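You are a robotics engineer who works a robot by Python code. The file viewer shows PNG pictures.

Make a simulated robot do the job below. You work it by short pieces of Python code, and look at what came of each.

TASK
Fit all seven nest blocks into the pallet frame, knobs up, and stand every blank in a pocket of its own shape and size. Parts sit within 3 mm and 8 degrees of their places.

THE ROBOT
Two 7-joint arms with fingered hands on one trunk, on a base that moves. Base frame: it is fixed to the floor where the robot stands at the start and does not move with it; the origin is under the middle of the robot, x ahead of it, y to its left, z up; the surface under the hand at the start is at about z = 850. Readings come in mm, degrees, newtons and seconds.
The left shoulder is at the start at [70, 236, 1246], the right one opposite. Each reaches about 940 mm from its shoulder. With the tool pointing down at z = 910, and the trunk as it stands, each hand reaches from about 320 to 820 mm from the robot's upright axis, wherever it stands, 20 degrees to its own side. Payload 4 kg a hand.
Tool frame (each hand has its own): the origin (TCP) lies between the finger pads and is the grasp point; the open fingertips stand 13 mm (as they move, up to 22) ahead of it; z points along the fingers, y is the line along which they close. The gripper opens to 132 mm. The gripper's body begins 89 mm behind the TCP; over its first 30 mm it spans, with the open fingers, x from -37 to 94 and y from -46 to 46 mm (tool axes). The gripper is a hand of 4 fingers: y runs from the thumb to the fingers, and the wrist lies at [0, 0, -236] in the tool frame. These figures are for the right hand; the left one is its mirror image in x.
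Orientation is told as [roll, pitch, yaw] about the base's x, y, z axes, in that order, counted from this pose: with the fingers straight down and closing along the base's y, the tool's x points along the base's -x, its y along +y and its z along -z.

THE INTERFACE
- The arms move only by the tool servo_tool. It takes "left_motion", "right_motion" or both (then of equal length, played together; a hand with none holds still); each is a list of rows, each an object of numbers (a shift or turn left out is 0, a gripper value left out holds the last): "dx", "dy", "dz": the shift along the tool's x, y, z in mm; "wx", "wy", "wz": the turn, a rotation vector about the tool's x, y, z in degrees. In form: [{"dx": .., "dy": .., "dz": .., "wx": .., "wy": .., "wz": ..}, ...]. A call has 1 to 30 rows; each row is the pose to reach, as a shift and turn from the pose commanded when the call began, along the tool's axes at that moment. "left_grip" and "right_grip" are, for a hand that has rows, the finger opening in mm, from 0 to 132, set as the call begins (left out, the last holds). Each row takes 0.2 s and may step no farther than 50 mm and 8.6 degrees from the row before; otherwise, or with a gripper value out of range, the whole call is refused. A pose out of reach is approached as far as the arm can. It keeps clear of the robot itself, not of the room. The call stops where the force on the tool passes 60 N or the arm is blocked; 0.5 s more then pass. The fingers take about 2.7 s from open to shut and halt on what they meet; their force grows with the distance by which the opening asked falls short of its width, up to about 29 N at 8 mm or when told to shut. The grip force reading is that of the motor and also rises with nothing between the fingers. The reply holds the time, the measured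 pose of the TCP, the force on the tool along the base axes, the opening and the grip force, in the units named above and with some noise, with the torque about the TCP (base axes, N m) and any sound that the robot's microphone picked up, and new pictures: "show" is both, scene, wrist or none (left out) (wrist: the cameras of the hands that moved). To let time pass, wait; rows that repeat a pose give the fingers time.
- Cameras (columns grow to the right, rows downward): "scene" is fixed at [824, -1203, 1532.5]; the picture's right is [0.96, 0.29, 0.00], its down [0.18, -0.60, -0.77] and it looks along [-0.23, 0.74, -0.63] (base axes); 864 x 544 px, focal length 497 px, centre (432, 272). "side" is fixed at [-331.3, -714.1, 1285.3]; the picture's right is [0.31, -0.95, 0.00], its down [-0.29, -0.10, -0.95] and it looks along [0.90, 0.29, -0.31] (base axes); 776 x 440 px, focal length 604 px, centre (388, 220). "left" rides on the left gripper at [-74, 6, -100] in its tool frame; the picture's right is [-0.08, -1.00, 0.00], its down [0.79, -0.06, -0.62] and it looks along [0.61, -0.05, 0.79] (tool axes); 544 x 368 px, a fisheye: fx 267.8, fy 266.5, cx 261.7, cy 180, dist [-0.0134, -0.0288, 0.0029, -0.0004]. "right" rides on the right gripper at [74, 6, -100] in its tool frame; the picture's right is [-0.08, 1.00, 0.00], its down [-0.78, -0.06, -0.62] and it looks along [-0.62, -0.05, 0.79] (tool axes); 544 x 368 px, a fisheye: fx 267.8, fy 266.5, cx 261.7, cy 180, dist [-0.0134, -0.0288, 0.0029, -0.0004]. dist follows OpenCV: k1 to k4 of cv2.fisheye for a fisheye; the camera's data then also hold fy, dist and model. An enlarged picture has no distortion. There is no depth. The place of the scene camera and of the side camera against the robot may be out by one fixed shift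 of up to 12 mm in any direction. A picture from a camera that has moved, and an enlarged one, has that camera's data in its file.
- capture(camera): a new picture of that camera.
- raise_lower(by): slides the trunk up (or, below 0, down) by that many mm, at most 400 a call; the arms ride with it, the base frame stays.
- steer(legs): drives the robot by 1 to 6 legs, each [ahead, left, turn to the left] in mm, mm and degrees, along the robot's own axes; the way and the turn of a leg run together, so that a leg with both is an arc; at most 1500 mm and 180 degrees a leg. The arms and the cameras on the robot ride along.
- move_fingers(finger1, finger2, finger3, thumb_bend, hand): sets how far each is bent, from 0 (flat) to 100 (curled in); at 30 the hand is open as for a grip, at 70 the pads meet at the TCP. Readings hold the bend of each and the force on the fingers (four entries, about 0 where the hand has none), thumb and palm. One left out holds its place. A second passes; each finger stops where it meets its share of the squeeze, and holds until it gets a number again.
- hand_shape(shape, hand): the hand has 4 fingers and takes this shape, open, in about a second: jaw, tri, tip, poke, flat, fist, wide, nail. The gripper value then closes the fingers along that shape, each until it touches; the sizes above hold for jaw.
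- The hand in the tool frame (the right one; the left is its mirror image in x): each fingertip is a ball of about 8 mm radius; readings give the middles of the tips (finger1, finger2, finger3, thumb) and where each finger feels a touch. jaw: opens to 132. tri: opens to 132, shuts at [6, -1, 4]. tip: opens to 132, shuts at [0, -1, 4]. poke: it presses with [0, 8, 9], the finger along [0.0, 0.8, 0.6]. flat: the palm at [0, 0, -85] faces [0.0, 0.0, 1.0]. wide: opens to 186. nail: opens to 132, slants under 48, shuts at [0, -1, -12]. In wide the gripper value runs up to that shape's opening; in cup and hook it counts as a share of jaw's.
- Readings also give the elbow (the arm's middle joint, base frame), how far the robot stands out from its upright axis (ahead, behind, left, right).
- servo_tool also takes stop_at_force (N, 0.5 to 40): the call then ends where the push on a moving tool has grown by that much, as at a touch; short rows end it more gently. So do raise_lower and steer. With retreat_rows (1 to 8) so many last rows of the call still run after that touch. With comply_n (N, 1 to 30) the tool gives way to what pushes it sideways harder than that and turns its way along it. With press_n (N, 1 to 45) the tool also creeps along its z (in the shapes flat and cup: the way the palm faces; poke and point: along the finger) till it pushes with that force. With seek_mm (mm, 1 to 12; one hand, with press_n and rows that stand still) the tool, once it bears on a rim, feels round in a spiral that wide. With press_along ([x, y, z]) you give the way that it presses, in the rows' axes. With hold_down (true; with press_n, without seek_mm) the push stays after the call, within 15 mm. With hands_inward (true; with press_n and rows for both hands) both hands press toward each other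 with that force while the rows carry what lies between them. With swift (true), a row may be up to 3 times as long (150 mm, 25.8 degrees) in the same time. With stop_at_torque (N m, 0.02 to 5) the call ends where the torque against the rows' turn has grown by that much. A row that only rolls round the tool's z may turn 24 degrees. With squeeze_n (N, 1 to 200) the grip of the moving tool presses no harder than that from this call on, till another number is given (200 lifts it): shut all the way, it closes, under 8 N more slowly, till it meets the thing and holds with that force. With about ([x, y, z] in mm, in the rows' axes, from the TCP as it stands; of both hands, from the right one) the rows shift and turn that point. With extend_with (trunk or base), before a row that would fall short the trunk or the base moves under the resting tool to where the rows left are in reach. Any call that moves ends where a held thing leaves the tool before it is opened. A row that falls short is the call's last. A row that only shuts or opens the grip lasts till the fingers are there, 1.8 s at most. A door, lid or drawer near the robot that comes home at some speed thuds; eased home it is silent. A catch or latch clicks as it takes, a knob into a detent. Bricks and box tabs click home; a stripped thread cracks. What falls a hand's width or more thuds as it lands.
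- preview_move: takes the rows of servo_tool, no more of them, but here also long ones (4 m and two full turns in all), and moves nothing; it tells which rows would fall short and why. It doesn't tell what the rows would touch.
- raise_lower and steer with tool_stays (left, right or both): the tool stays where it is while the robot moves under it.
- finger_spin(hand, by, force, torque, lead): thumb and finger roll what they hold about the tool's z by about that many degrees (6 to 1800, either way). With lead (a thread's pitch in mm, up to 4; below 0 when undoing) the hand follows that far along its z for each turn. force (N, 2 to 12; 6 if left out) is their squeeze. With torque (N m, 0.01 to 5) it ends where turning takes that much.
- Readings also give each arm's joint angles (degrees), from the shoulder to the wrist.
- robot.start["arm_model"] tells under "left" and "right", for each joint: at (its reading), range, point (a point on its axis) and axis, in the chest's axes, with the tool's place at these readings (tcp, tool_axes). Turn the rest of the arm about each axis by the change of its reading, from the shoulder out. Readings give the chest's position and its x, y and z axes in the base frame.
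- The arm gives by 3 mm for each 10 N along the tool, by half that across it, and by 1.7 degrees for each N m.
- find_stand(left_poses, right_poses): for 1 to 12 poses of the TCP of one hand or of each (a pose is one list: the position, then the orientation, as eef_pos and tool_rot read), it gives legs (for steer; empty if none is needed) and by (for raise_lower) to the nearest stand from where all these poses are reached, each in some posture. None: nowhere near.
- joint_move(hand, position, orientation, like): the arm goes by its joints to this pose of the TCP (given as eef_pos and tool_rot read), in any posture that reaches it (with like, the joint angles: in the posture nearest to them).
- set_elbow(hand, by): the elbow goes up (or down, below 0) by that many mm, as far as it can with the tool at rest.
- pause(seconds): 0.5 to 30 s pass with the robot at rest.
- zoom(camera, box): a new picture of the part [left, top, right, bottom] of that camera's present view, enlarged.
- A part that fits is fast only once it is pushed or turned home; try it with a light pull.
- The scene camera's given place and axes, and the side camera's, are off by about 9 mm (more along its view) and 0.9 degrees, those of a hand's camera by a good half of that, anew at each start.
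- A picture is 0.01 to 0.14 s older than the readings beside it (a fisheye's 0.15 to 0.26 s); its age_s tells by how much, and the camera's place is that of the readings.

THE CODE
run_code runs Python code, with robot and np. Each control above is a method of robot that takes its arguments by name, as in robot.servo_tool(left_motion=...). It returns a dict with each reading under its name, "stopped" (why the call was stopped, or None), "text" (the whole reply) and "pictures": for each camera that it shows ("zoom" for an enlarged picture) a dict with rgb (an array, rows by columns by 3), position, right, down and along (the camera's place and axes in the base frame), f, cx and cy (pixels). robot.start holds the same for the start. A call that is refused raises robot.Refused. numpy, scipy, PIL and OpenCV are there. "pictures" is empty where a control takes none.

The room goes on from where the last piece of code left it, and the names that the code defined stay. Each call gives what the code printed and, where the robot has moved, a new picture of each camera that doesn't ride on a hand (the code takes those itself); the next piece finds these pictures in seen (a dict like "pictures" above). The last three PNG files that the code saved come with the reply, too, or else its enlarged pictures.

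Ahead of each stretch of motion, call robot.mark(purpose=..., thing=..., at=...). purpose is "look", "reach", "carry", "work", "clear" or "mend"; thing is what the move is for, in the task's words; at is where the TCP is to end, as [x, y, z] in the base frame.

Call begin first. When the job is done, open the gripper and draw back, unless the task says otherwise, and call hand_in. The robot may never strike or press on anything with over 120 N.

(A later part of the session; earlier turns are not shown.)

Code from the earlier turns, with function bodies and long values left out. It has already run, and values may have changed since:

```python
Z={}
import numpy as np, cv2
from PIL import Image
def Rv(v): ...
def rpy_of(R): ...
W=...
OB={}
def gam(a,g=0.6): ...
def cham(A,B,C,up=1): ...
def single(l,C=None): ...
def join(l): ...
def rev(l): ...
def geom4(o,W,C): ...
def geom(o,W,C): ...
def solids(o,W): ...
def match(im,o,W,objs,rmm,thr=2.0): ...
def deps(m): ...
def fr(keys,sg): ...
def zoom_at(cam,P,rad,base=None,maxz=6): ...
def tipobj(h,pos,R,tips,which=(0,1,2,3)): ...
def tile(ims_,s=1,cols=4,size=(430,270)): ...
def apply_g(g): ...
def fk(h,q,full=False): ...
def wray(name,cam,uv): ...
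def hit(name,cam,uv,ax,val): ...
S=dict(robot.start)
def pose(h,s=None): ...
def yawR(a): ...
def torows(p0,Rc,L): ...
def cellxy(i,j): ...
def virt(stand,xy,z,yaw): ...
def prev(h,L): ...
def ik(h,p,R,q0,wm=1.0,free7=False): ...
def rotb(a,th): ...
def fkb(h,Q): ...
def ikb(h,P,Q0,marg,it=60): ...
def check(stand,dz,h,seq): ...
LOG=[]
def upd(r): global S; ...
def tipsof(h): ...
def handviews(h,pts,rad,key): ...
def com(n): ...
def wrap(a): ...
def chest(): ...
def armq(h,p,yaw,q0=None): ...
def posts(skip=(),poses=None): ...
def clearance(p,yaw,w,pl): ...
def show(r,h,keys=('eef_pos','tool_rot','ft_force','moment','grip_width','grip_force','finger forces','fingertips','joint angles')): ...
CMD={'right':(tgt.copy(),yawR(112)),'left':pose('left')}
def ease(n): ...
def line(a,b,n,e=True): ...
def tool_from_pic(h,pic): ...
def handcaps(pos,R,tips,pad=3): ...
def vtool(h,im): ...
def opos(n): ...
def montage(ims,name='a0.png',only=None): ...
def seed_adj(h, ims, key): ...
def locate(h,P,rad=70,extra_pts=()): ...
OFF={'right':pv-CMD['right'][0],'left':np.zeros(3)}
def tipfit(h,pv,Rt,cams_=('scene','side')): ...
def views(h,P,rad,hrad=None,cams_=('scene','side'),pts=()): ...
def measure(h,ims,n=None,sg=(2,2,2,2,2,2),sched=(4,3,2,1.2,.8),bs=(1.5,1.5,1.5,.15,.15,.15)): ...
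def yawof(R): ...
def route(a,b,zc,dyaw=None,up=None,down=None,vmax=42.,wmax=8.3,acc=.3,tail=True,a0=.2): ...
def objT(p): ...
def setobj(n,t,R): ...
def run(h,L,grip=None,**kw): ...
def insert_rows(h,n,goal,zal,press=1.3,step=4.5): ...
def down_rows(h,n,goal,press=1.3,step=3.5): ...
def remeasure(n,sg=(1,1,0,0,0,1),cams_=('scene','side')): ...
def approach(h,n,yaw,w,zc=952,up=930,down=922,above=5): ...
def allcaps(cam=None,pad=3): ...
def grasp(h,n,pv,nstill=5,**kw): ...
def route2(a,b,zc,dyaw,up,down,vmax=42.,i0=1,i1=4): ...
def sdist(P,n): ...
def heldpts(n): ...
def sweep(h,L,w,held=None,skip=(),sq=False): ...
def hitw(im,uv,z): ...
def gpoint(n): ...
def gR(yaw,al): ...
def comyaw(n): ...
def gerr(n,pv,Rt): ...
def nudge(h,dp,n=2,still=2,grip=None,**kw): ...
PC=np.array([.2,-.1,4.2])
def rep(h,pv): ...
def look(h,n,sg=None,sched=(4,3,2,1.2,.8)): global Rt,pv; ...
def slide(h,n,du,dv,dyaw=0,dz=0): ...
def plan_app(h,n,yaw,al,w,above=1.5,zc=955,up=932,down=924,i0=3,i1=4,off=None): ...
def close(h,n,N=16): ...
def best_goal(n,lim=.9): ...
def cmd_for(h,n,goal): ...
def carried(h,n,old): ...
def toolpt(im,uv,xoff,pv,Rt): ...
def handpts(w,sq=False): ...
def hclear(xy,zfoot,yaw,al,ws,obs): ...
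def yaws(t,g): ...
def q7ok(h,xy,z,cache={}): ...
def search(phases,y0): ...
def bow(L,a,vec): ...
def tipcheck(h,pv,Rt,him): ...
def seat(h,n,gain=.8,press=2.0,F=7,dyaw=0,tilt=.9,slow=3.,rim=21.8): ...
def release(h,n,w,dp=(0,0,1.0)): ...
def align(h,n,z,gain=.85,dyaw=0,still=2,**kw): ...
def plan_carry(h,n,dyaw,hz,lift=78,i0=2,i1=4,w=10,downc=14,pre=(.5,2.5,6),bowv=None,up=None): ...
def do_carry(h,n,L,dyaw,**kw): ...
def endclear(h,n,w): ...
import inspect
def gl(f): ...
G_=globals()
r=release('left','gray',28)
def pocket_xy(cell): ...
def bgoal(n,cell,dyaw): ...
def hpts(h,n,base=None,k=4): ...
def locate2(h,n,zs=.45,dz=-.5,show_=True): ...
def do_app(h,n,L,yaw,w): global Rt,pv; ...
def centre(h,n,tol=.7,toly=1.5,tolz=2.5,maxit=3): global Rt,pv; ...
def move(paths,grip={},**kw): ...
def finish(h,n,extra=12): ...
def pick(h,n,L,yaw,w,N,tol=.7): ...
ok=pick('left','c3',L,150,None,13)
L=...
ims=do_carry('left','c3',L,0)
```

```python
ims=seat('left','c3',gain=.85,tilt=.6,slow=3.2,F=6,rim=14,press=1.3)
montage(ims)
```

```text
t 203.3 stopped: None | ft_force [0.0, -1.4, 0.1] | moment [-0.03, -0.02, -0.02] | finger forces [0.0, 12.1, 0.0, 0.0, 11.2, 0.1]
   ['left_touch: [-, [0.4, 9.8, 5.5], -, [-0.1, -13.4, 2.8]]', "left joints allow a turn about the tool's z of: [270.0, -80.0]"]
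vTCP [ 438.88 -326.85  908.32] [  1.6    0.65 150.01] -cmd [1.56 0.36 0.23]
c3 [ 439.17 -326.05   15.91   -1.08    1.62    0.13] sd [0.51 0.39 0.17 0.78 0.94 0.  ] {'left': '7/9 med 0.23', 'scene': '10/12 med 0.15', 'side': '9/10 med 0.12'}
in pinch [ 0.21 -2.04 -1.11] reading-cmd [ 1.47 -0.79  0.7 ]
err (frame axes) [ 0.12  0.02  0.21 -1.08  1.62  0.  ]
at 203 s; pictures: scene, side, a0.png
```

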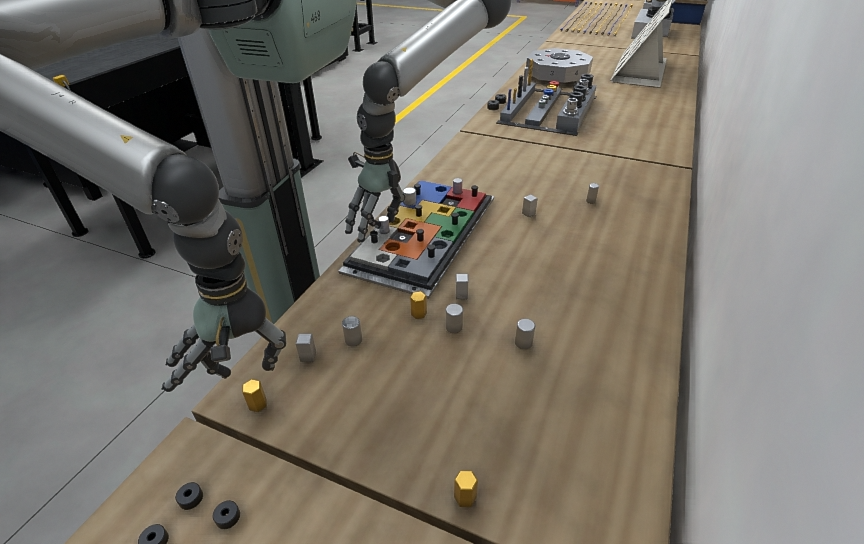

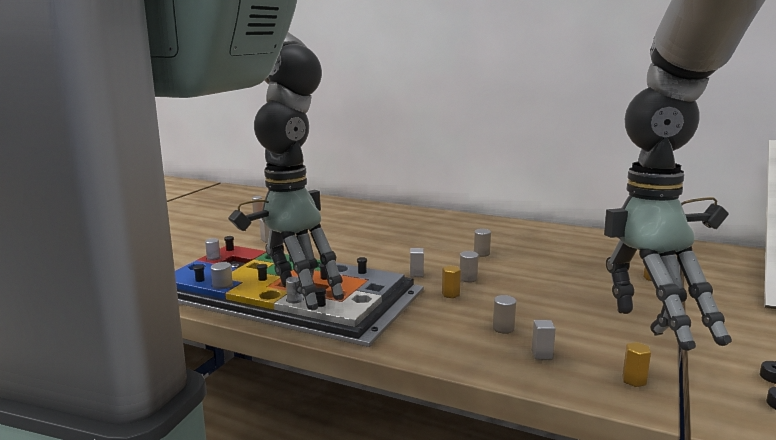

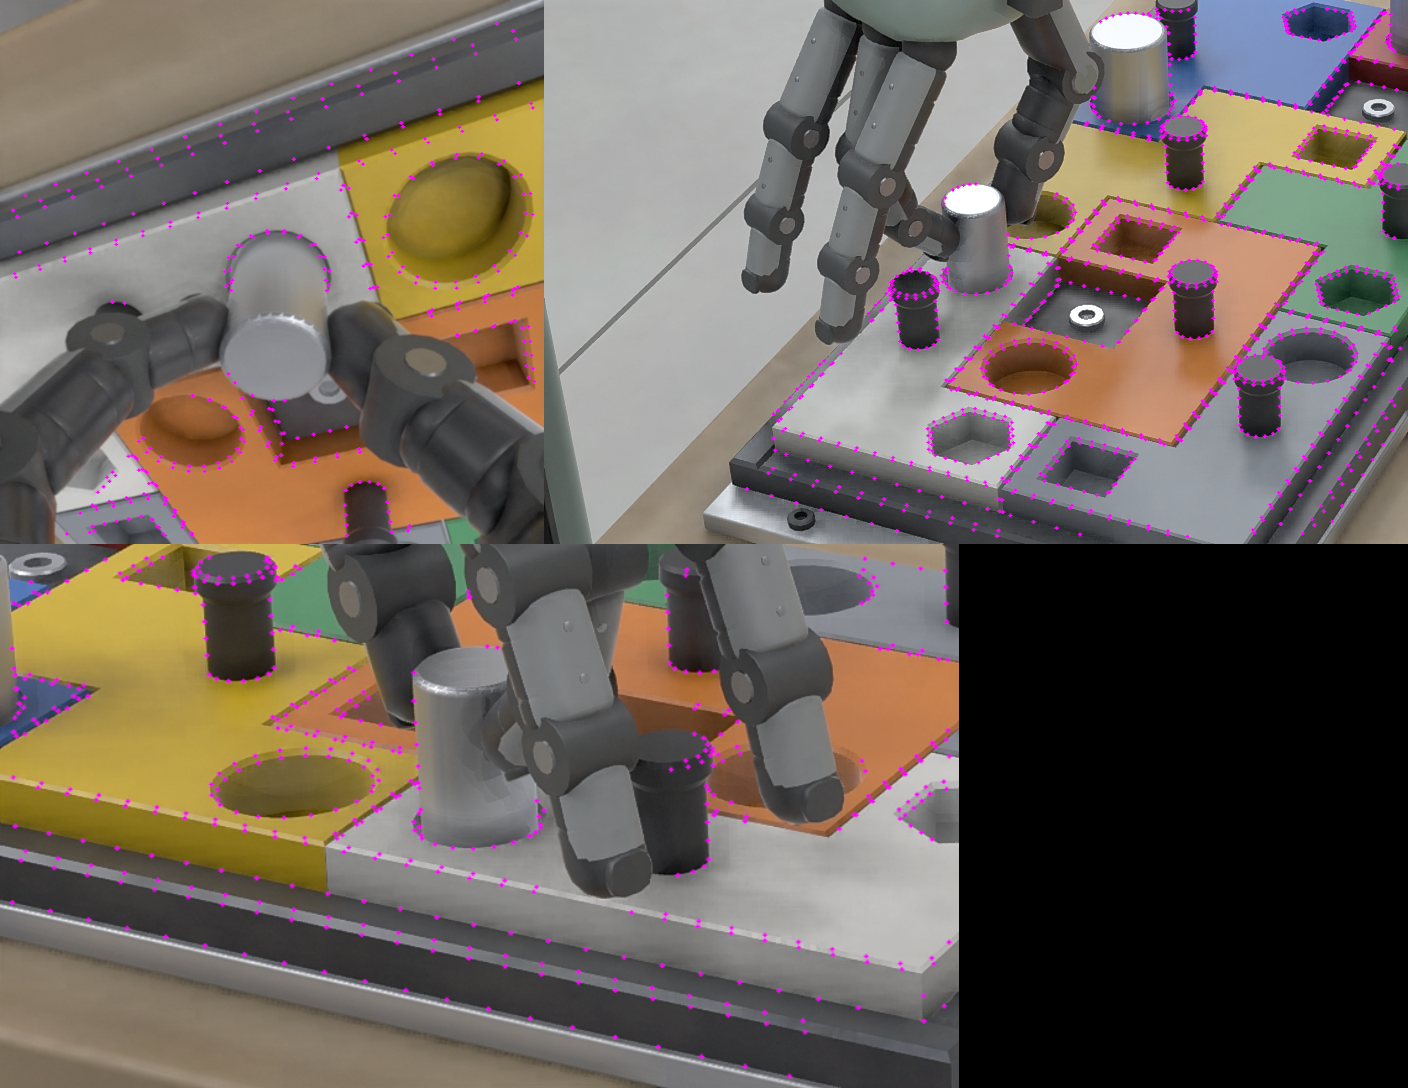

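```python
endclear('left','c3',(21,35))
finish('left','c3',11)
OFFL=np.array([1.9,1.3,-0.8])
L=plan_app('left','c2',150,3,40,zc=960,up=944,down=926,above=1.0)
for p_,R_ in L: print(np.round(p_,1), np.round(rpy_of(R_),1))
print(prev('left',L))
```

```text
clearance at the end [[(7.2, 'white'), (14.7, 'yellow')], [(5.0, 'white'), (14.4, 'yellow')]]
t 205.4 stopped: None | ft_force [-0.3, 0.9, -0.1] | grip_width 35.2 | finger forces [0.0, 0.0, 0.0, 0.1, 0.1, 0.0]
   ["left joints allow a turn about the tool's z of: [270.0, -80.0]"]
rows 21 turn 0 [(6.4, 'white', 'hand', 0), (6.8, 'c2', 'hand', 18), (7.2, 'c3', 'hand', 0), (16.2, 'yellow', 'hand', 0)] every row is in reach
[ 437.3 -327.2  917.1] [  1.9   0.6 150. ]
[ 437.3 -327.2  937. ] [  1.9   0.6 150. ]
[ 452.3 -316.6  957.9] [  1.9   0.6 150. ]
[ 486.4 -292.5  960. ] [  1.9   0.5 150. ]
[ 520.7 -268.4  960. ] [  2.    0.5 150. ]
[ 554.9 -244.2  960. ] [  2.1   0.5 150. ]
[ 589.1 -220.   960. ] [  2.2   0.4 150. ]
[ 623.4 -195.8  960. ] [  2.3   0.4 150. ]
[ 657.6 -171.7  960. ] [  2.4   0.3 150. ]
[ 691.8 -147.5  960. ] [  2.5   0.3 150. ]
[ 726.  -123.3  960. ] [  2.5   0.2 150. ]
[760.3 -99.1 960. ] [  2.6   0.2 150. ]
[794.5 -74.9 960. ] [  2.7   0.1 150. ]
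[828.7 -50.8 960. ] [  2.8   0.1 150. ]
[862.8 -26.7 957. ] [  2.9   0.  150. ]
[885.9 -10.4 937.2] [  3.   0. 150.]
[887.5  -9.3 914.3] [  3.   0. 150.]
[887.5  -9.3 901.6] [  3.   0. 150.]
[887.5  -9.3 896.6] [  3.   0. 150.]
[887.5  -9.3 895.3] [  3.   0. 150.]
[887.5  -9.3 895.3] [  3.   0. 150.]
every row is in reach
left fingertips at the last pose, as now bent (base frame): [[817.0, -87.0, 913.0], [875.0, -33.0, 891.0], [858.0, -108.0, 912.0], [902.0, 13.0, 890.0]]
at 205 s; pictures: scene, side
```

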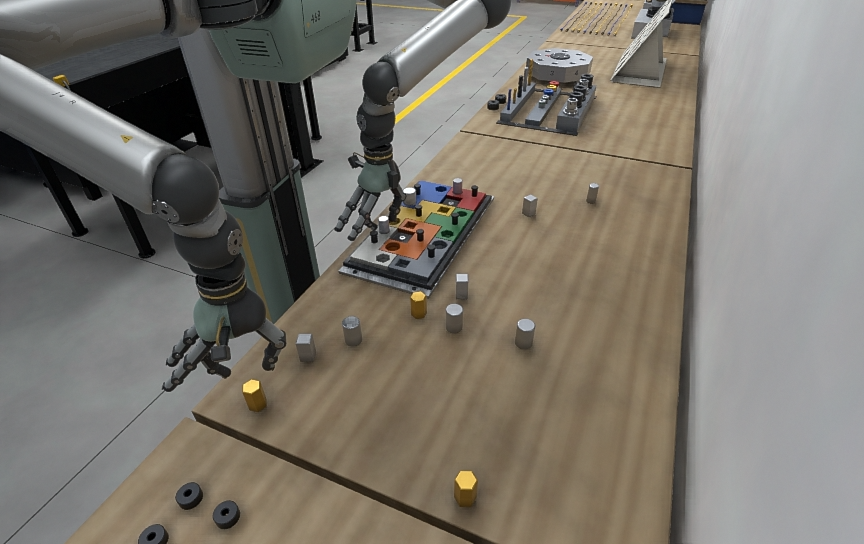

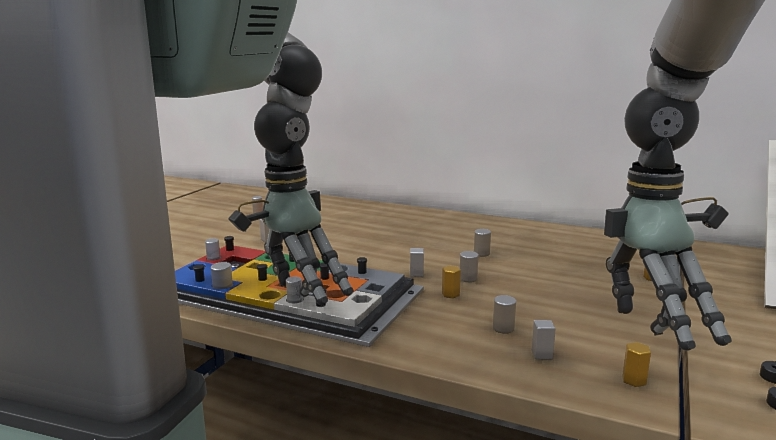

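```python
ok=pick('left','c2',L,150,40,13)
if ok:
    W['p_c2'][2:5]=0; bgoal('c2',(3,5),0)
    L=plan_carry('left','c2',0,18,lift=72,w=21,downc=20)
    for p_,R_ in L: print(np.round(p_,1), np.round(rpy_of(R_),1))
    endclear('left','c2',(21,36))
```

```text
t 210.6 stopped: None | eef_pos [890.2, -10.4, 895.2] | ft_force [-0.4, 0.2, -0.4] | grip_width 39.1 | joint angles [79.5, 8.2, -134.6, 26.8, -54.0, 36.3, 4.0]
   ["left joints allow a turn about the tool's z of: [190.0, -170.0]"]
vTCP [889.5   -9.69 894.64] [  2.85   0.29 149.83] -cmd [ 2.01 -0.41 -0.65] -reading [-0.7   0.71 -0.56] sd [0.17 0.12 0.25] ['q1'] {'left': '63/81 med 0.16'}
in pinch [-0.98 -1.46  1.07]
vTCP [889.09  -7.74 895.1 ] [  2.79   0.27 149.89] -cmd [1.78 0.3  0.71] -reading [-0.01  1.06 -1.2 ] sd [0.17 0.12 0.24] ['q1'] {'left': '65/80 med 0.18'}
in pinch [ 0.35 -0.01  1.61]
t 213.1 stopped: None | ft_force [0.6, 0.1, -0.3] | grip_width 20.8 | grip_force 13.0 | finger forces [0.1, 11.3, 0.0, 0.0, 11.3, 0.0] | fingertips [[-23.5, 88.9, -2.1], [0.5, 15.9, 4.9], [23.2, 86.2, -1.0], [-0.3, -20.9, 3.8]]
   ['left_touch: [-, [-0.6, 9.9, 3.7], -, [1.3, -13.0, 2.5]]', "left joints allow a turn about the tool's z of: [190.0, -170.0]"]
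vTCP [888.59  -7.46 894.72] [  2.9    0.14 149.81] -cmd [1.28 0.57 0.33]
c2 [889.94  -7.    -0.01  -0.42   0.18  -2.16] sd [0.27 0.27 0.18 0.45 0.49 0.  ] {'left': '25/25 med 0.15', 'scene': '14/22 med 0.18', 'side': '23/30 med 0.17'}
in pinch [ 0.68 -1.57  1.16] reading-cmd [ 0.9  -0.46  1.31]
err (frame axes) [273.36 229.71 -15.71  -0.42   0.18   0.  ]
rows 20 turn 0 [(4.0, 'green', 'held', 18), (12.8, 'yellow', 'held', 18), (13.0, 'red', 'held', 18), (17.9, 'frame', 'held', 18)] every row is in reach
[887.3  -8.  894.9] [  3.   0. 150.]
[887.3  -8.  896.9] [  3.   0. 150.]
[887.3  -8.  900.4] [  3.   0. 150.]
[887.3  -8.  907.8] [  3.   0. 150.]
[887.3  -8.  926.4] [  3.   0. 150.]
[885.3  -9.4 955.7] [  3.   0. 150.]
[854.9 -29.5 966.3] [  3.   0. 150.]
[822.3 -51.1 966.4] [  3.   0. 150.]
[789.7 -72.7 966.4] [  3.   0. 150.]
[757.2 -94.3 966.4] [  3.   0. 150.]
[ 724.6 -115.9  966.4] [  3.   0. 150.]
[ 692.  -137.5  966.4] [  3.   0. 150.]
[ 659.4 -159.1  966.4] [  3.   0. 150.]
[ 626.9 -180.7  966.4] [  3.   0. 150.]
[ 599.4 -199.   961.9] [  3.   0. 150.]
[ 589.7 -205.4  945.8] [  3.   0. 150.]
[ 589.7 -205.4  933.9] [  3.   0. 150.]
[ 589.7 -205.4  929.3] [  3.   0. 150.]
[ 589.7 -205.4  928.1] [  3.   0. 150.]
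[ 589.7 -205.4  928.1] [  3.   0. 150.]
clearance at the end [[(10.3, 'green'), (15.9, 'red')], [(7.4, 'green'), (15.1, 'red')]]
at 213 s; pictures: scene, side, a0.png
```

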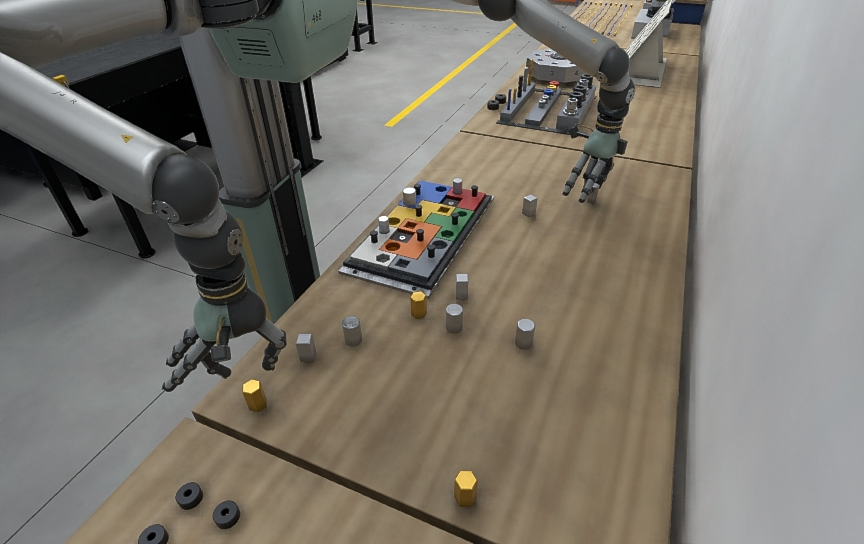

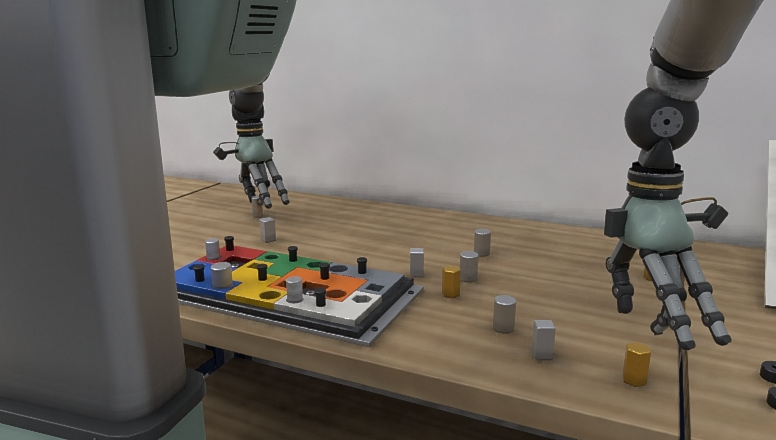

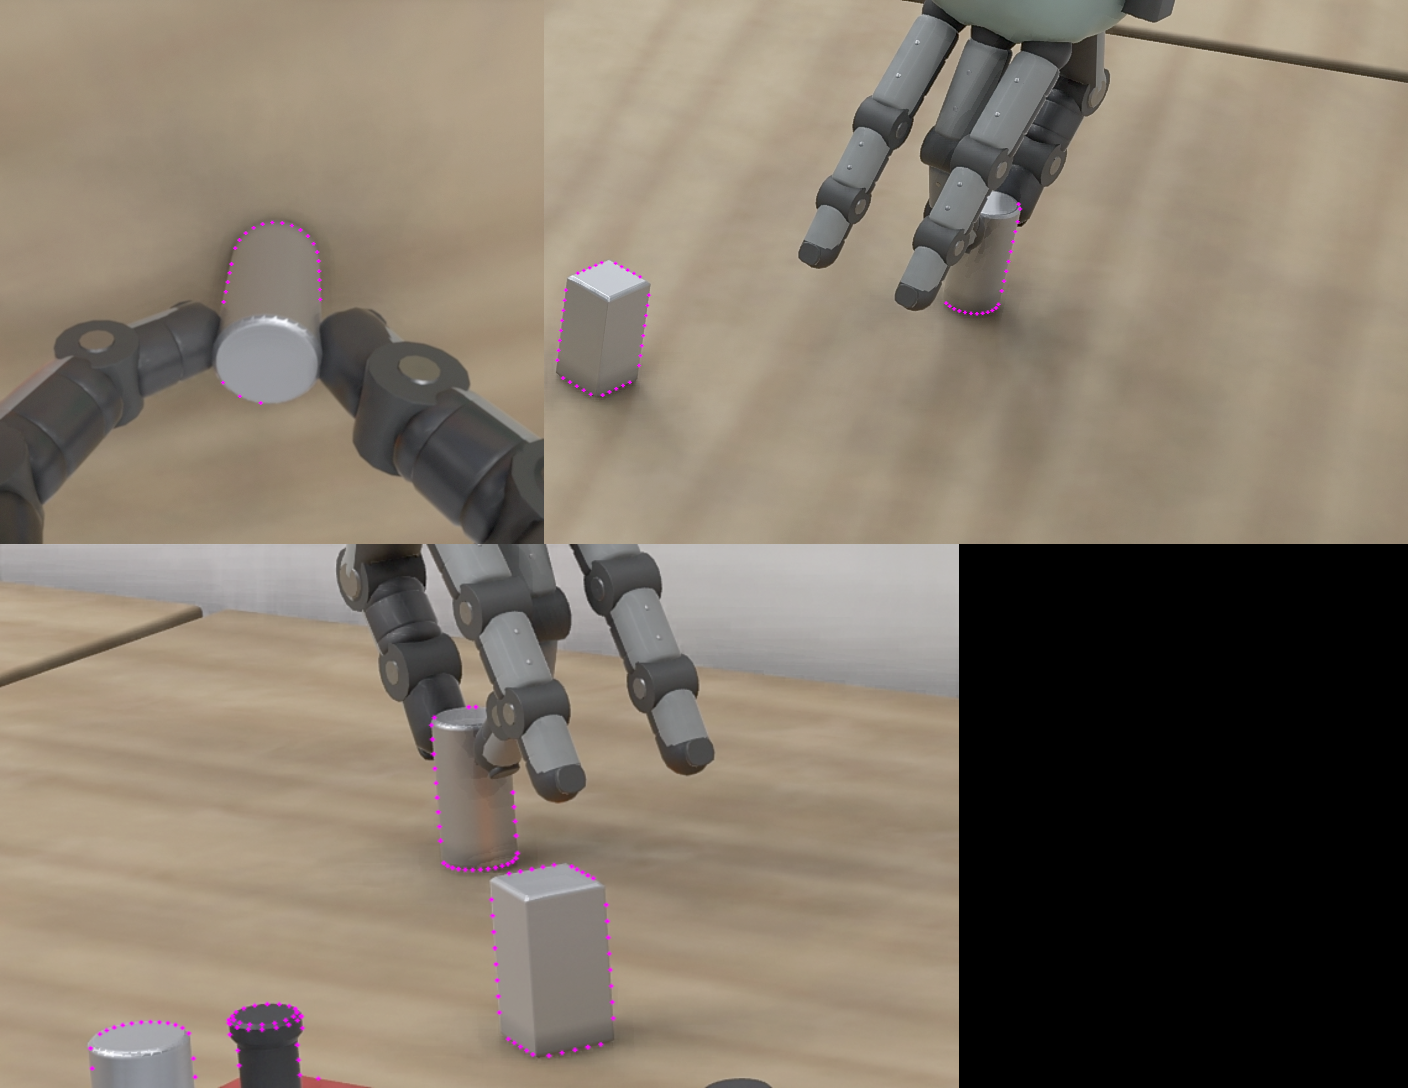

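```python
ims=do_carry('left','c2',L,0)
montage(ims)
```

```text
t 215.6 stopped: stopped in row 11 (left hand): the held thing left the tool; the commanded pose is now the measured one | eef_pos [792.0, -73.6, 968.7] | tool_rot [2.8, 0.3, 149.8] | ft_force [-0.4, -0.2, -1.3] | grip_width 4.7 | finger forces [0.1, 0.0, 0.1, 0.0, 0.0, 0.1] | joint angles [91.7, 27.8, -116.2, 79.0, -63.8, 8.4, 22.3]
   ["left joints allow a turn about the tool's z of: [210.0, -160.0]", 'stopped in row 11 (left hand): the held thing left the tool; the commanded pose is now the measured one']
Traceback (most recent call last):
  File "code127", line 1, in <module>
    ims=do_carry('left','c2',L,0)
  File "code90", line 10, in do_carry
    if r['stopped']:raise RuntimeError(r['stopped'])
                    ^^^^^^^^^^^^^^^^^^^^^^^^^^^^^^^^
RuntimeError: stopped in row 11 (left hand): the held thing left the tool; the commanded pose is now the measured one
at 216 s; pictures: scene, side
```

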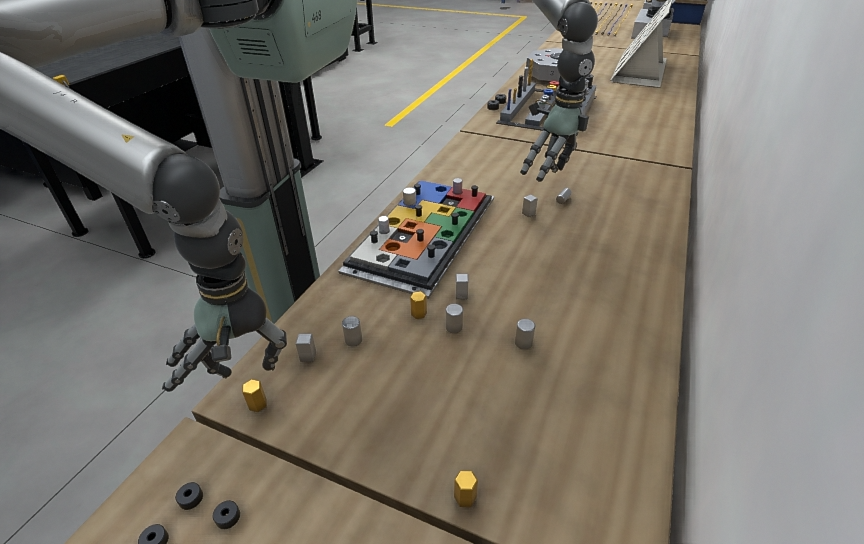

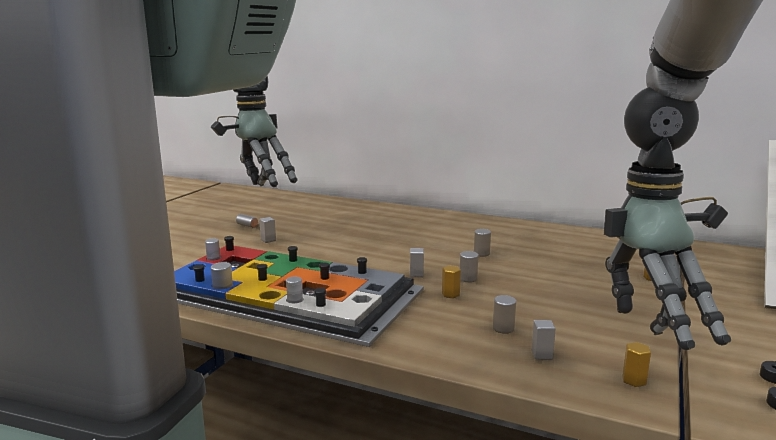

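```python
print(r['text'] if False else LOG[-1] if isinstance(LOG[-1],str) else '')
a=robot.zoom(camera='scene',box=[500,155,630,237])['pictures']['zoom']
b=robot.zoom(camera='side',box=[190,185,310,253])['pictures']['zoom']
c=robot.capture(camera='left')['pictures']['left']
Image.fromarray(a['rgb']).save('a0.png');Image.fromarray(b['rgb']).save('a1.png');Image.fromarray(c['rgb']).save('a2.png')
print(S['text'][-900:] if 'text' in S else S.keys())
```

```text
.0, -811.5, 942.7]
right_tool_rot: [3.1, -0.1, 122.4]
right_ft_force: [-0.6, 0.1, -0.1]
right_moment: [0.01, -0.02, -0.01]
right_grip_width: 44.9
right_grip_force: 0.0
right_shape: tip
right_bend: [2.0, 57.0, 2.0, 56.0]
right_finger forces: [0.0, 0.0, 0.0, 0.0, 0.0, 0.0]
right_fingertips: [[22.8, 100.5, -11.5], [0.4, 30.1, 4.8], [-23.6, 102.2, -12.1], [0.5, -32.1, 3.1]]
right_joint angles: [90.1, 111.6, -119.4, 117.5, -66.1, -14.6, -118.8]
right_elbow: [170.8, -833.5, 1385.1]
left joints allow a turn about the tool's z of: [210.0, -160.0]
trunk travel left (down, up): [-881.0, 59.0]
robot x, y, heading: [201.3, -260.8, -0.3]
stands out: [648.0, 288.0, 455.0, 639.0]
chest position: [208.1, -264.2, 1401.8]
chest axes: [[1.0, -0.0011, -0.0035], [0.0011, 1.0, 0.001], [0.0035, -0.001, 1.0]]
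stopped in row 11 (left hand): the held thing left the tool; the commanded pose is now the measured one
at 216 s; pictures: a0.png, a1.png, a2.png
```

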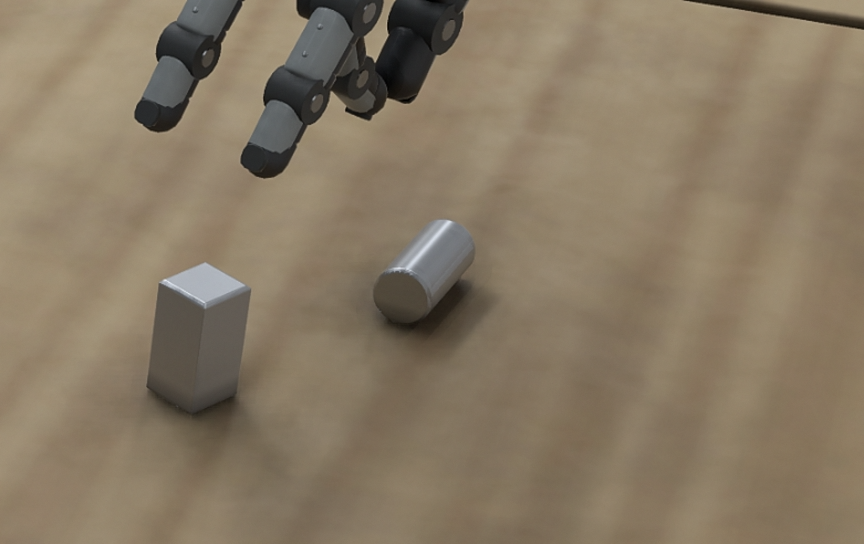

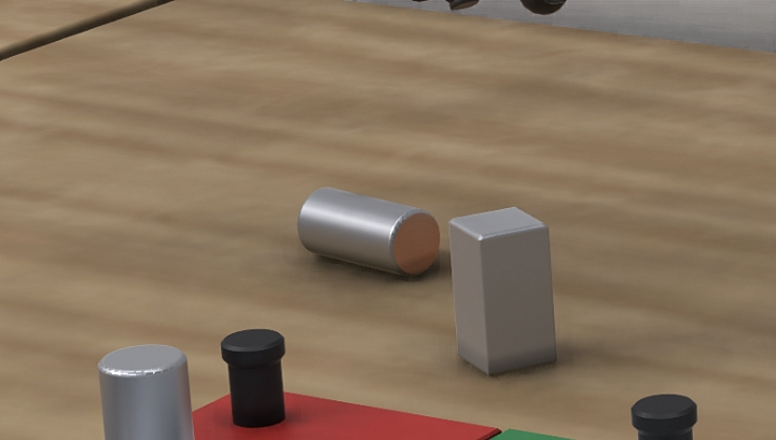

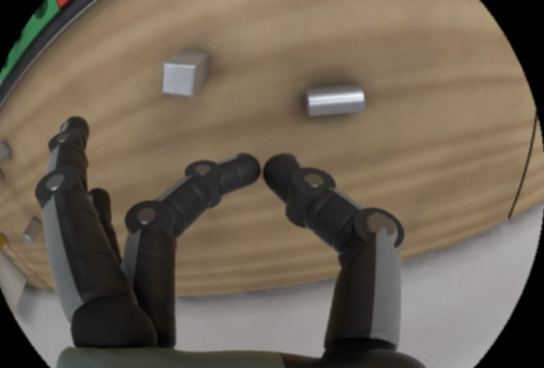

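```python
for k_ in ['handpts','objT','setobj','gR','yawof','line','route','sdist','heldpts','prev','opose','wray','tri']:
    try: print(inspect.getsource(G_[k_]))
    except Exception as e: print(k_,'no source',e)
print(OB['c2'].keys(), {k:v for k,v in OB['c2'].items()})
print({k:v for k,v in W.items() if not k.startswith('p_')})
print(CMD['left'][0],pose('left')[0],OFF)
print([ (j['range']) for j in robot.start['arm_model']['left']['joints']] if 'joints' in robot.start['arm_model']['left'] else robot.start['arm_model']['left'])
```

```text
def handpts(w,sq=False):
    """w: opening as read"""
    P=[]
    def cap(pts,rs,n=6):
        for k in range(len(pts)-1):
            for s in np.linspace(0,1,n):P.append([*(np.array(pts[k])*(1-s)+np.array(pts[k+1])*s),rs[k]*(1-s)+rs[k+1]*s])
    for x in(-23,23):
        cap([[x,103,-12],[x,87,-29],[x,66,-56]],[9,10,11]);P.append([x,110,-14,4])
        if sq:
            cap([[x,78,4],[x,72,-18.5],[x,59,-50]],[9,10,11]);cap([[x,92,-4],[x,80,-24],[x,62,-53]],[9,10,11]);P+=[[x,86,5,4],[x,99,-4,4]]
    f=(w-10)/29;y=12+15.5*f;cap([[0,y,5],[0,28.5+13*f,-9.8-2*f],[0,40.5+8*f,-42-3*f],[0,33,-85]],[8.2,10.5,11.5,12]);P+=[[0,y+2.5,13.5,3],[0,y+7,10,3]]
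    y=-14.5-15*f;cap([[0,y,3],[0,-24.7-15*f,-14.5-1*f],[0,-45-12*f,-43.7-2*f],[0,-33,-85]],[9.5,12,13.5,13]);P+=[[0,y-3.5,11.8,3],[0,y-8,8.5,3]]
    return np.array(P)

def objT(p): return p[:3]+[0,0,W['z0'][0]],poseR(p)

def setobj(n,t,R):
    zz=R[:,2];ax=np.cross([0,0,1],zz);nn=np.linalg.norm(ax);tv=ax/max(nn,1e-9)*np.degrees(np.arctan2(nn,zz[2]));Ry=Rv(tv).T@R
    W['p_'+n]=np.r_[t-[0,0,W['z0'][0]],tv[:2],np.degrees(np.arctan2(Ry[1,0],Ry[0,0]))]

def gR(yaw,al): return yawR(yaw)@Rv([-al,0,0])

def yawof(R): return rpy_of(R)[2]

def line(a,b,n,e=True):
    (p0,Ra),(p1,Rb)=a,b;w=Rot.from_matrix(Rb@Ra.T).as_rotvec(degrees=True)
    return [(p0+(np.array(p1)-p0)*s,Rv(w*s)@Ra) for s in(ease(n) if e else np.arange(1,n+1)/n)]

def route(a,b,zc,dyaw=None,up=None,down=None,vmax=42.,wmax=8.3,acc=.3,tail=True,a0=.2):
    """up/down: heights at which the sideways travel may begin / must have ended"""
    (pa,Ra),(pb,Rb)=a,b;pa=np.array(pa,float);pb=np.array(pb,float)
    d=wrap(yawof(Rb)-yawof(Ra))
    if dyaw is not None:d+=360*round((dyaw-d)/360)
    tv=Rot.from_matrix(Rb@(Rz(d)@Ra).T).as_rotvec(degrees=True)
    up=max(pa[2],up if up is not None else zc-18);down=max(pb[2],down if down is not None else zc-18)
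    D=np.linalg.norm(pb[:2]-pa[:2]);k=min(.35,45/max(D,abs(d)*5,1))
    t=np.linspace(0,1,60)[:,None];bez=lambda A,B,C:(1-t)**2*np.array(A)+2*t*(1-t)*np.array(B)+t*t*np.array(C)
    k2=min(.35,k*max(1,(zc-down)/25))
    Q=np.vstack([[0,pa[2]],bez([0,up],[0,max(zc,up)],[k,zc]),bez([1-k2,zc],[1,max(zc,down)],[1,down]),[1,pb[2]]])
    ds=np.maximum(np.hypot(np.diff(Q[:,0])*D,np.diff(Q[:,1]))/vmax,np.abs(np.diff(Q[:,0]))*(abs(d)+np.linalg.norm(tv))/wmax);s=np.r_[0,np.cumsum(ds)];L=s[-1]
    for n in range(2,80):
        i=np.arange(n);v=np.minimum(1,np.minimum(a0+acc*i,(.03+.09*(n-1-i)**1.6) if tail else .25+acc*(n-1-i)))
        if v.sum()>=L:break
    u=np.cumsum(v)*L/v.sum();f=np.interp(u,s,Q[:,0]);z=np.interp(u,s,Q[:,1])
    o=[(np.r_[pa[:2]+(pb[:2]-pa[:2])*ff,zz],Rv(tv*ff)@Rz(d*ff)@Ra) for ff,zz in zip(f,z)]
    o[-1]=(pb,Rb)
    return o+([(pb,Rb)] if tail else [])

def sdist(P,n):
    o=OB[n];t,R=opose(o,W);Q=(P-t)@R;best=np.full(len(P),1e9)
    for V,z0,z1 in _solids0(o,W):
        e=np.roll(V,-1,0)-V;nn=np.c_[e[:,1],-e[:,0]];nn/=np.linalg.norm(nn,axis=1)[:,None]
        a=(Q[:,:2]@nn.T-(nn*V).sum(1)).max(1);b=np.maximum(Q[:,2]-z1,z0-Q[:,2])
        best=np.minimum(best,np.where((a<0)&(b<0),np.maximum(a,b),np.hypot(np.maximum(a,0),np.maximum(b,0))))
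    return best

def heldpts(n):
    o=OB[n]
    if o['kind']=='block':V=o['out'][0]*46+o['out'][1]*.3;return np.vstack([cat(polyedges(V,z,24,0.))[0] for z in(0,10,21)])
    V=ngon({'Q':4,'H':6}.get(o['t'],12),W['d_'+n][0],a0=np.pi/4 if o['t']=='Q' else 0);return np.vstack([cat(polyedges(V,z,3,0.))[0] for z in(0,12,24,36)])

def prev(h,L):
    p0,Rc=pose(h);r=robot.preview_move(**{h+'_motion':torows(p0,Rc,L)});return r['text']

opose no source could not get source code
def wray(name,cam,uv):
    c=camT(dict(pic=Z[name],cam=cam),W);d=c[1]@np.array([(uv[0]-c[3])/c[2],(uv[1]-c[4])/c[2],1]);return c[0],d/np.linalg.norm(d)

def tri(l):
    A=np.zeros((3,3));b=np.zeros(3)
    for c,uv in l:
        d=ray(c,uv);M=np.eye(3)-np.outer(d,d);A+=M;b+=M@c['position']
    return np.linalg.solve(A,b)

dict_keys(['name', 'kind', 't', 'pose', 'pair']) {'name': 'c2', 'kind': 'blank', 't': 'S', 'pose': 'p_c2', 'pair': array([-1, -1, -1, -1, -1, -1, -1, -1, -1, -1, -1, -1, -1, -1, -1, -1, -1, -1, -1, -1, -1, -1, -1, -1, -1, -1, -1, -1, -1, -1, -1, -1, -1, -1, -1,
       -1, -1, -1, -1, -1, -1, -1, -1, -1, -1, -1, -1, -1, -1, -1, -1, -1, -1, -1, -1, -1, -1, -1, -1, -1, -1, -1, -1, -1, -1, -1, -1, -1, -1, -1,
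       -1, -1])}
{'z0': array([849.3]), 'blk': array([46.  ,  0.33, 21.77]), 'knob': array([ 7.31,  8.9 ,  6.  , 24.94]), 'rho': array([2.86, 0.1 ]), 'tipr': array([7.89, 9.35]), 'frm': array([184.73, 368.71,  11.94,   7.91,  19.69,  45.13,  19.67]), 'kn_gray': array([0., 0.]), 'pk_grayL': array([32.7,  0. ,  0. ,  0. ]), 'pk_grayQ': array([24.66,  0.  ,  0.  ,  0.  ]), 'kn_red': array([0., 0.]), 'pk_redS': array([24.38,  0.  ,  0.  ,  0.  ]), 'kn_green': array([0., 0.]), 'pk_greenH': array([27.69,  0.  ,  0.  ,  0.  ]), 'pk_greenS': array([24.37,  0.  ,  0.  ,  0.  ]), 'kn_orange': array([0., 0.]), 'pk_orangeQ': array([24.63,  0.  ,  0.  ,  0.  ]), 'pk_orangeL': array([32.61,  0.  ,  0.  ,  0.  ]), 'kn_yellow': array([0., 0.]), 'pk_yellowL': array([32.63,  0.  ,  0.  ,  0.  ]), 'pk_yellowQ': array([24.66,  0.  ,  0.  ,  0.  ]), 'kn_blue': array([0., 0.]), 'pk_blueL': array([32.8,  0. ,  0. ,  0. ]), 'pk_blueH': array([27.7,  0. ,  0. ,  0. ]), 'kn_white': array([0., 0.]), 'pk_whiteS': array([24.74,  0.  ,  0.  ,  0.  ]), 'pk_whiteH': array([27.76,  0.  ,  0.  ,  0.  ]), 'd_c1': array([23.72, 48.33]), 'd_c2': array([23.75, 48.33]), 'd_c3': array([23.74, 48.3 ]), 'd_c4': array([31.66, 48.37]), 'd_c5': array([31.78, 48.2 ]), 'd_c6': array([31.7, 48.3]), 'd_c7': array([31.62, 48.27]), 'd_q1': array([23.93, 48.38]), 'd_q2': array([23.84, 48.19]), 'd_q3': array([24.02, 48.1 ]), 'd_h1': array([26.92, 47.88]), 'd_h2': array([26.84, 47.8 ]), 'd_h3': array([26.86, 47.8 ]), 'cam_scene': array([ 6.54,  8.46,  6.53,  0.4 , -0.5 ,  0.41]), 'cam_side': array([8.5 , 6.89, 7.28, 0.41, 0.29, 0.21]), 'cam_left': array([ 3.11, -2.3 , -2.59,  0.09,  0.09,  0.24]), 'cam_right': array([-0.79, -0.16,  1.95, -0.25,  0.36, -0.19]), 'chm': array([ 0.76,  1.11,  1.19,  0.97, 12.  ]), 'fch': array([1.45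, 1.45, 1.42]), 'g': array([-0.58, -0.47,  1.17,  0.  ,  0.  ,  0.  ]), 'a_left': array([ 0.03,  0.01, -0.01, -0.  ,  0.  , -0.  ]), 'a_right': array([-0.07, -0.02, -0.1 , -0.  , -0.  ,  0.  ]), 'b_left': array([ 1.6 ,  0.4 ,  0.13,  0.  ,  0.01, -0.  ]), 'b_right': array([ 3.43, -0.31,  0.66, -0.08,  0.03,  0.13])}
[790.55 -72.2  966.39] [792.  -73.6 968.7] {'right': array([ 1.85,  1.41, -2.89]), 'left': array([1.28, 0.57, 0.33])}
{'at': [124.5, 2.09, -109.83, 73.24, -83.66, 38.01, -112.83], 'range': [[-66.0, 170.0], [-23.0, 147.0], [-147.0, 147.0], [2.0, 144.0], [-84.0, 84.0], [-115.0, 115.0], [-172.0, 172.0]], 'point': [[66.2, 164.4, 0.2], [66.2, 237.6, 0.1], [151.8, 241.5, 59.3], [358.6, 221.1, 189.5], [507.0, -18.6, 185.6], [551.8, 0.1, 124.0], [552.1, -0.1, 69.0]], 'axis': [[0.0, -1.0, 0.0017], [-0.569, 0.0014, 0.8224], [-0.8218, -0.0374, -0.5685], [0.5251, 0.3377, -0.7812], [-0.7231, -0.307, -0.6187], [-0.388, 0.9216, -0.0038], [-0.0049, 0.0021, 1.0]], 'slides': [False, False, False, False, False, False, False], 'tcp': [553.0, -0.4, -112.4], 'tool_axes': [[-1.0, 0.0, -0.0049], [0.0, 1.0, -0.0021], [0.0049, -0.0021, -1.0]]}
at 216 s; pictures: none, as the robot has not moved
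```

```python
CMD['left']=pose('left')
Z['za']=a;Z['zb']=b
def hitz(nm,cam,uv,z):
    o_,d_=wray(nm,cam,uv);return o_+d_*(z-o_[2])/d_[2]
zc_=849.3+11.9
A_=hitz('za','scene',(402,294),zc_);B_=hitz('zb','side',(416,242),zc_);C_=hitz('za','scene',(447,248),zc_)
print(A_,B_,C_)
phi=np.degrees(np.arctan2(*(C_-A_)[[1,0]]));print(phi,np.linalg.norm(C_-A_))
W['p_c2']=np.array([A_[0],A_[1],11.87,-90*np.sin(np.radians(phi)),90*np.cos(np.radians(phi)),0])
ctr=(A_+C_)/2
ims=views('left',ctr,45,50)
ex=hpts('left','c2');ims+=handviews('left',[q for _,q in ex],60,'b_left');seed_adj('left',ims,'b_left')
pv,Rt,ms=measure('left',ims,'c2',(2,2,.1,4,4,0),(4,3,2,1.2,.8))
t_,Rb_=objT(W['p_c2']);ax=Rb_[:,2];print('foot',t_,'axis',ax,np.degrees(np.arctan2(ax[1],ax[0])))
l=remeasure('q1',(1,1,0,0,0,2))
montage(ims[:3])
```

```text
[813.04 -39.22 861.2 ] [813.85 -41.37 861.2 ] [826.55   1.7  861.2 ]
71.73094650292714 43.0953328125672
vTCP [792.77 -72.56 970.58] [  2.35   0.21 150.13] -cmd [0.77 1.04 1.88]
c2 [812.97 -41.99  11.9  -86.32  25.49   0.  ] sd [0.15 0.15 0.09 0.24 0.46 0.  ] {'left': '35/43 med 0.17', 'scene': '38/44 med 0.10', 'side': '35/39 med 0.17'}
foot [812.97 -41.99 861.19] axis [ 0.28  0.96 -0.  ] 73.54802706604318
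q1 now [ 743.49 -113.94    0.      0.      0.    -35.67] vs goal [197.7   85.24 -15.7    0.     0.   -29.41] {'scene': '32/36 med 0.08', 'side': '33/36 med 0.08'}
at 216 s; pictures: a0.png
```

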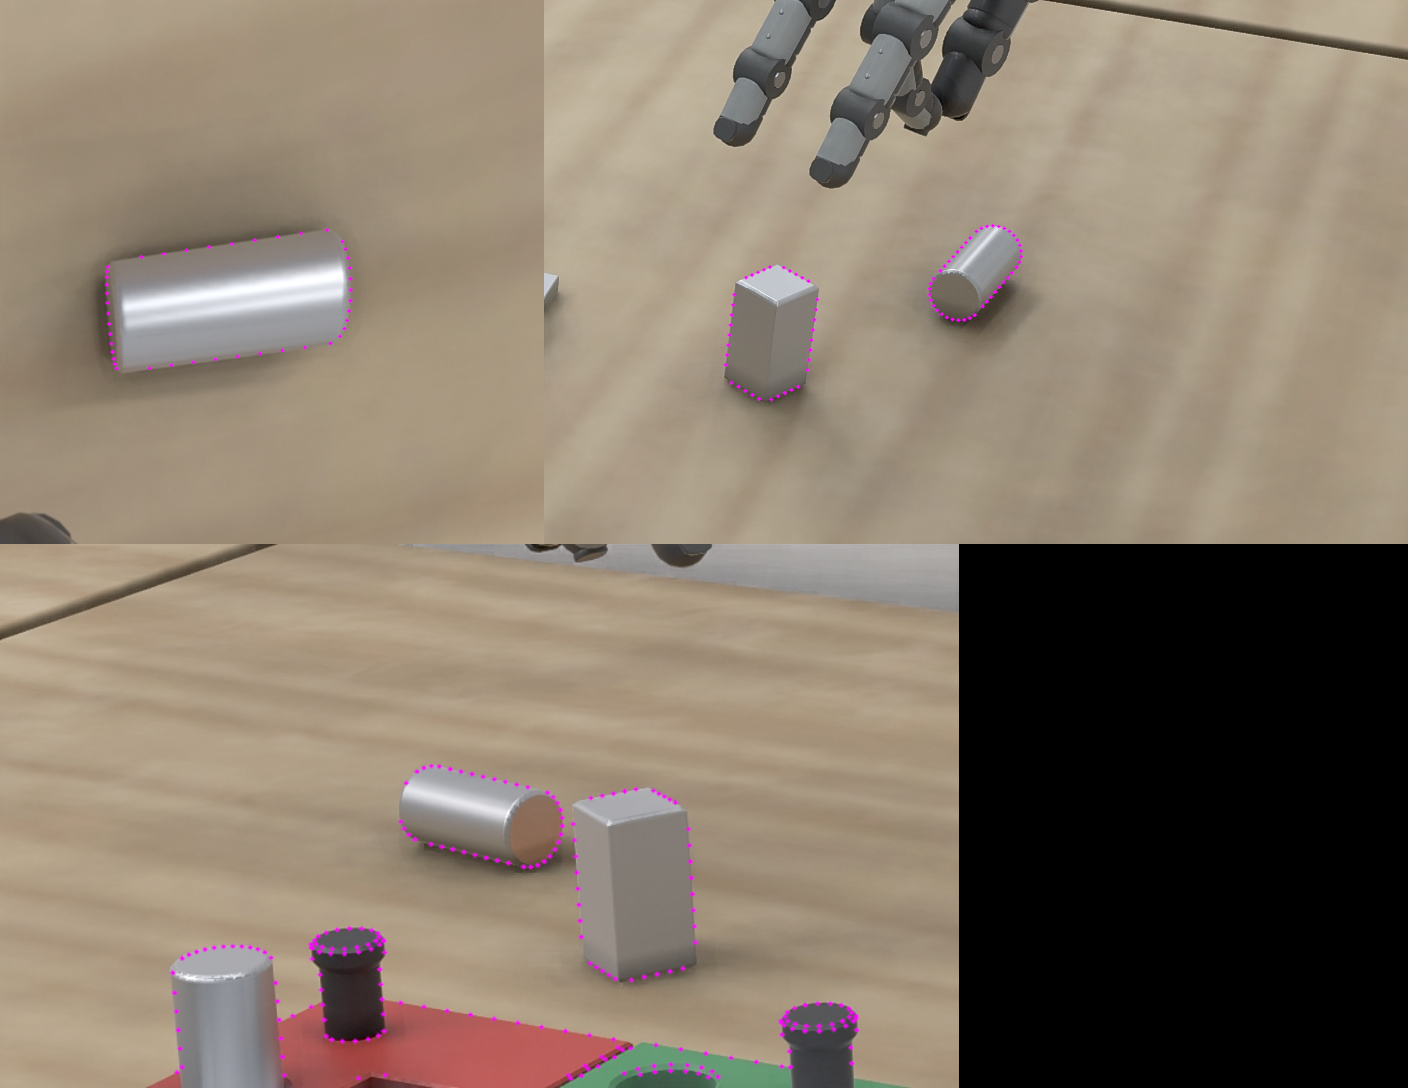

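```python
t_,Rb_=objT(W['p_c2']);AX=Rb_[:,2].copy();AX[2]=0;AX/=np.linalg.norm(AX);PHI=np.degrees(np.arctan2(AX[1],AX[0]));NP=np.cross([0,0,1],AX)
HP=36.
Pp=t_+AX*HP
def pickR(tau,al): 
    Ra=Rv(NP*tau)@gR(PHI,0)
    Q1=Rv(AX*al);Q2=Rv(-AX*al)
    return Q1@Ra if (Q1@Ra)[2,1]>(Q2@Ra)[2,1] else Q2@Ra
def lowest(p,R,w,sq):
    H=handpts(w,sq);A=p+H[:,:3]@R.T;d=A[:,2]-H[:,3]-849.3
    idle=np.abs(H[:,0])>10
    return round(d[idle].min(),1),round(d[~idle&(H[:,1]>0)].min(),1),round(d[~idle&(H[:,1]<0)].min(),1)
for tau in(10,15,20,25):
    for al in(0,2,4,6):
        R=pickR(tau,al);p=Pp-R@PC
        print(tau,al,'open',lowest(p,R,40,False),'closed',lowest(p,R,21,True))
```

```text
10 0 open (np.float64(14.8), np.float64(-0.3), np.float64(1.4)) closed (np.float64(-0.9), np.float64(-0.3), np.float64(1.4))
10 2 open (np.float64(18.4), np.float64(0.8), np.float64(0.2)) closed (np.float64(1.8), np.float64(0.4), np.float64(0.6))
10 4 open (np.float64(22.0), np.float64(1.9), np.float64(-0.9)) closed (np.float64(4.5), np.float64(1.1), np.float64(-0.3))
10 6 open (np.float64(25.5), np.float64(3.0), np.float64(-2.1)) closed (np.float64(7.2), np.float64(1.9), np.float64(-1.1))
15 0 open (np.float64(12.5), np.float64(-0.1), np.float64(1.5)) closed (np.float64(-2.9), np.float64(-0.1), np.float64(1.5))
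15 2 open (np.float64(16.1), np.float64(0.9), np.float64(0.3)) closed (np.float64(-0.2), np.float64(0.6), np.float64(0.7))
15 4 open (np.float64(19.7), np.float64(2.0), np.float64(-0.8)) closed (np.float64(2.5), np.float64(1.3), np.float64(-0.1))
15 6 open (np.float64(23.3), np.float64(3.1), np.float64(-2.0)) closed (np.float64(5.3), np.float64(2.0), np.float64(-0.9))
20 0 open (np.float64(10.2), np.float64(0.1), np.float64(1.7)) closed (np.float64(-4.9), np.float64(0.1), np.float64(1.7))
20 2 open (np.float64(13.8), np.float64(1.2), np.float64(0.5)) closed (np.float64(-2.1), np.float64(0.8), np.float64(0.9))
20 4 open (np.float64(17.4), np.float64(2.2), np.float64(-0.6)) closed (np.float64(0.6), np.float64(1.5), np.float64(0.1))
20 6 open (np.float64(20.9), np.float64(3.3), np.float64(-1.8)) closed (np.float64(3.4), np.float64(2.3), np.float64(-0.7))
25 0 open (np.float64(7.8), np.float64(0.4), np.float64(1.9)) closed (np.float64(-6.7), np.float64(0.4), np.float64(1.9))
25 2 open (np.float64(11.4), np.float64(1.5), np.float64(0.8)) closed (np.float64(-4.0), np.float64(1.1), np.float64(1.1))
25 4 open (np.float64(14.9), np.float64(2.5), np.float64(-0.4)) closed (np.float64(-1.3), np.float64(1.8), np.float64(0.3))
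25 6 open (np.float64(18.5), np.float64(3.6), np.float64(-1.5)) closed (np.float64(1.5), np.float64(2.6), np.float64(-0.5))
at 216 s; pictures: none, as the robot has not moved
```

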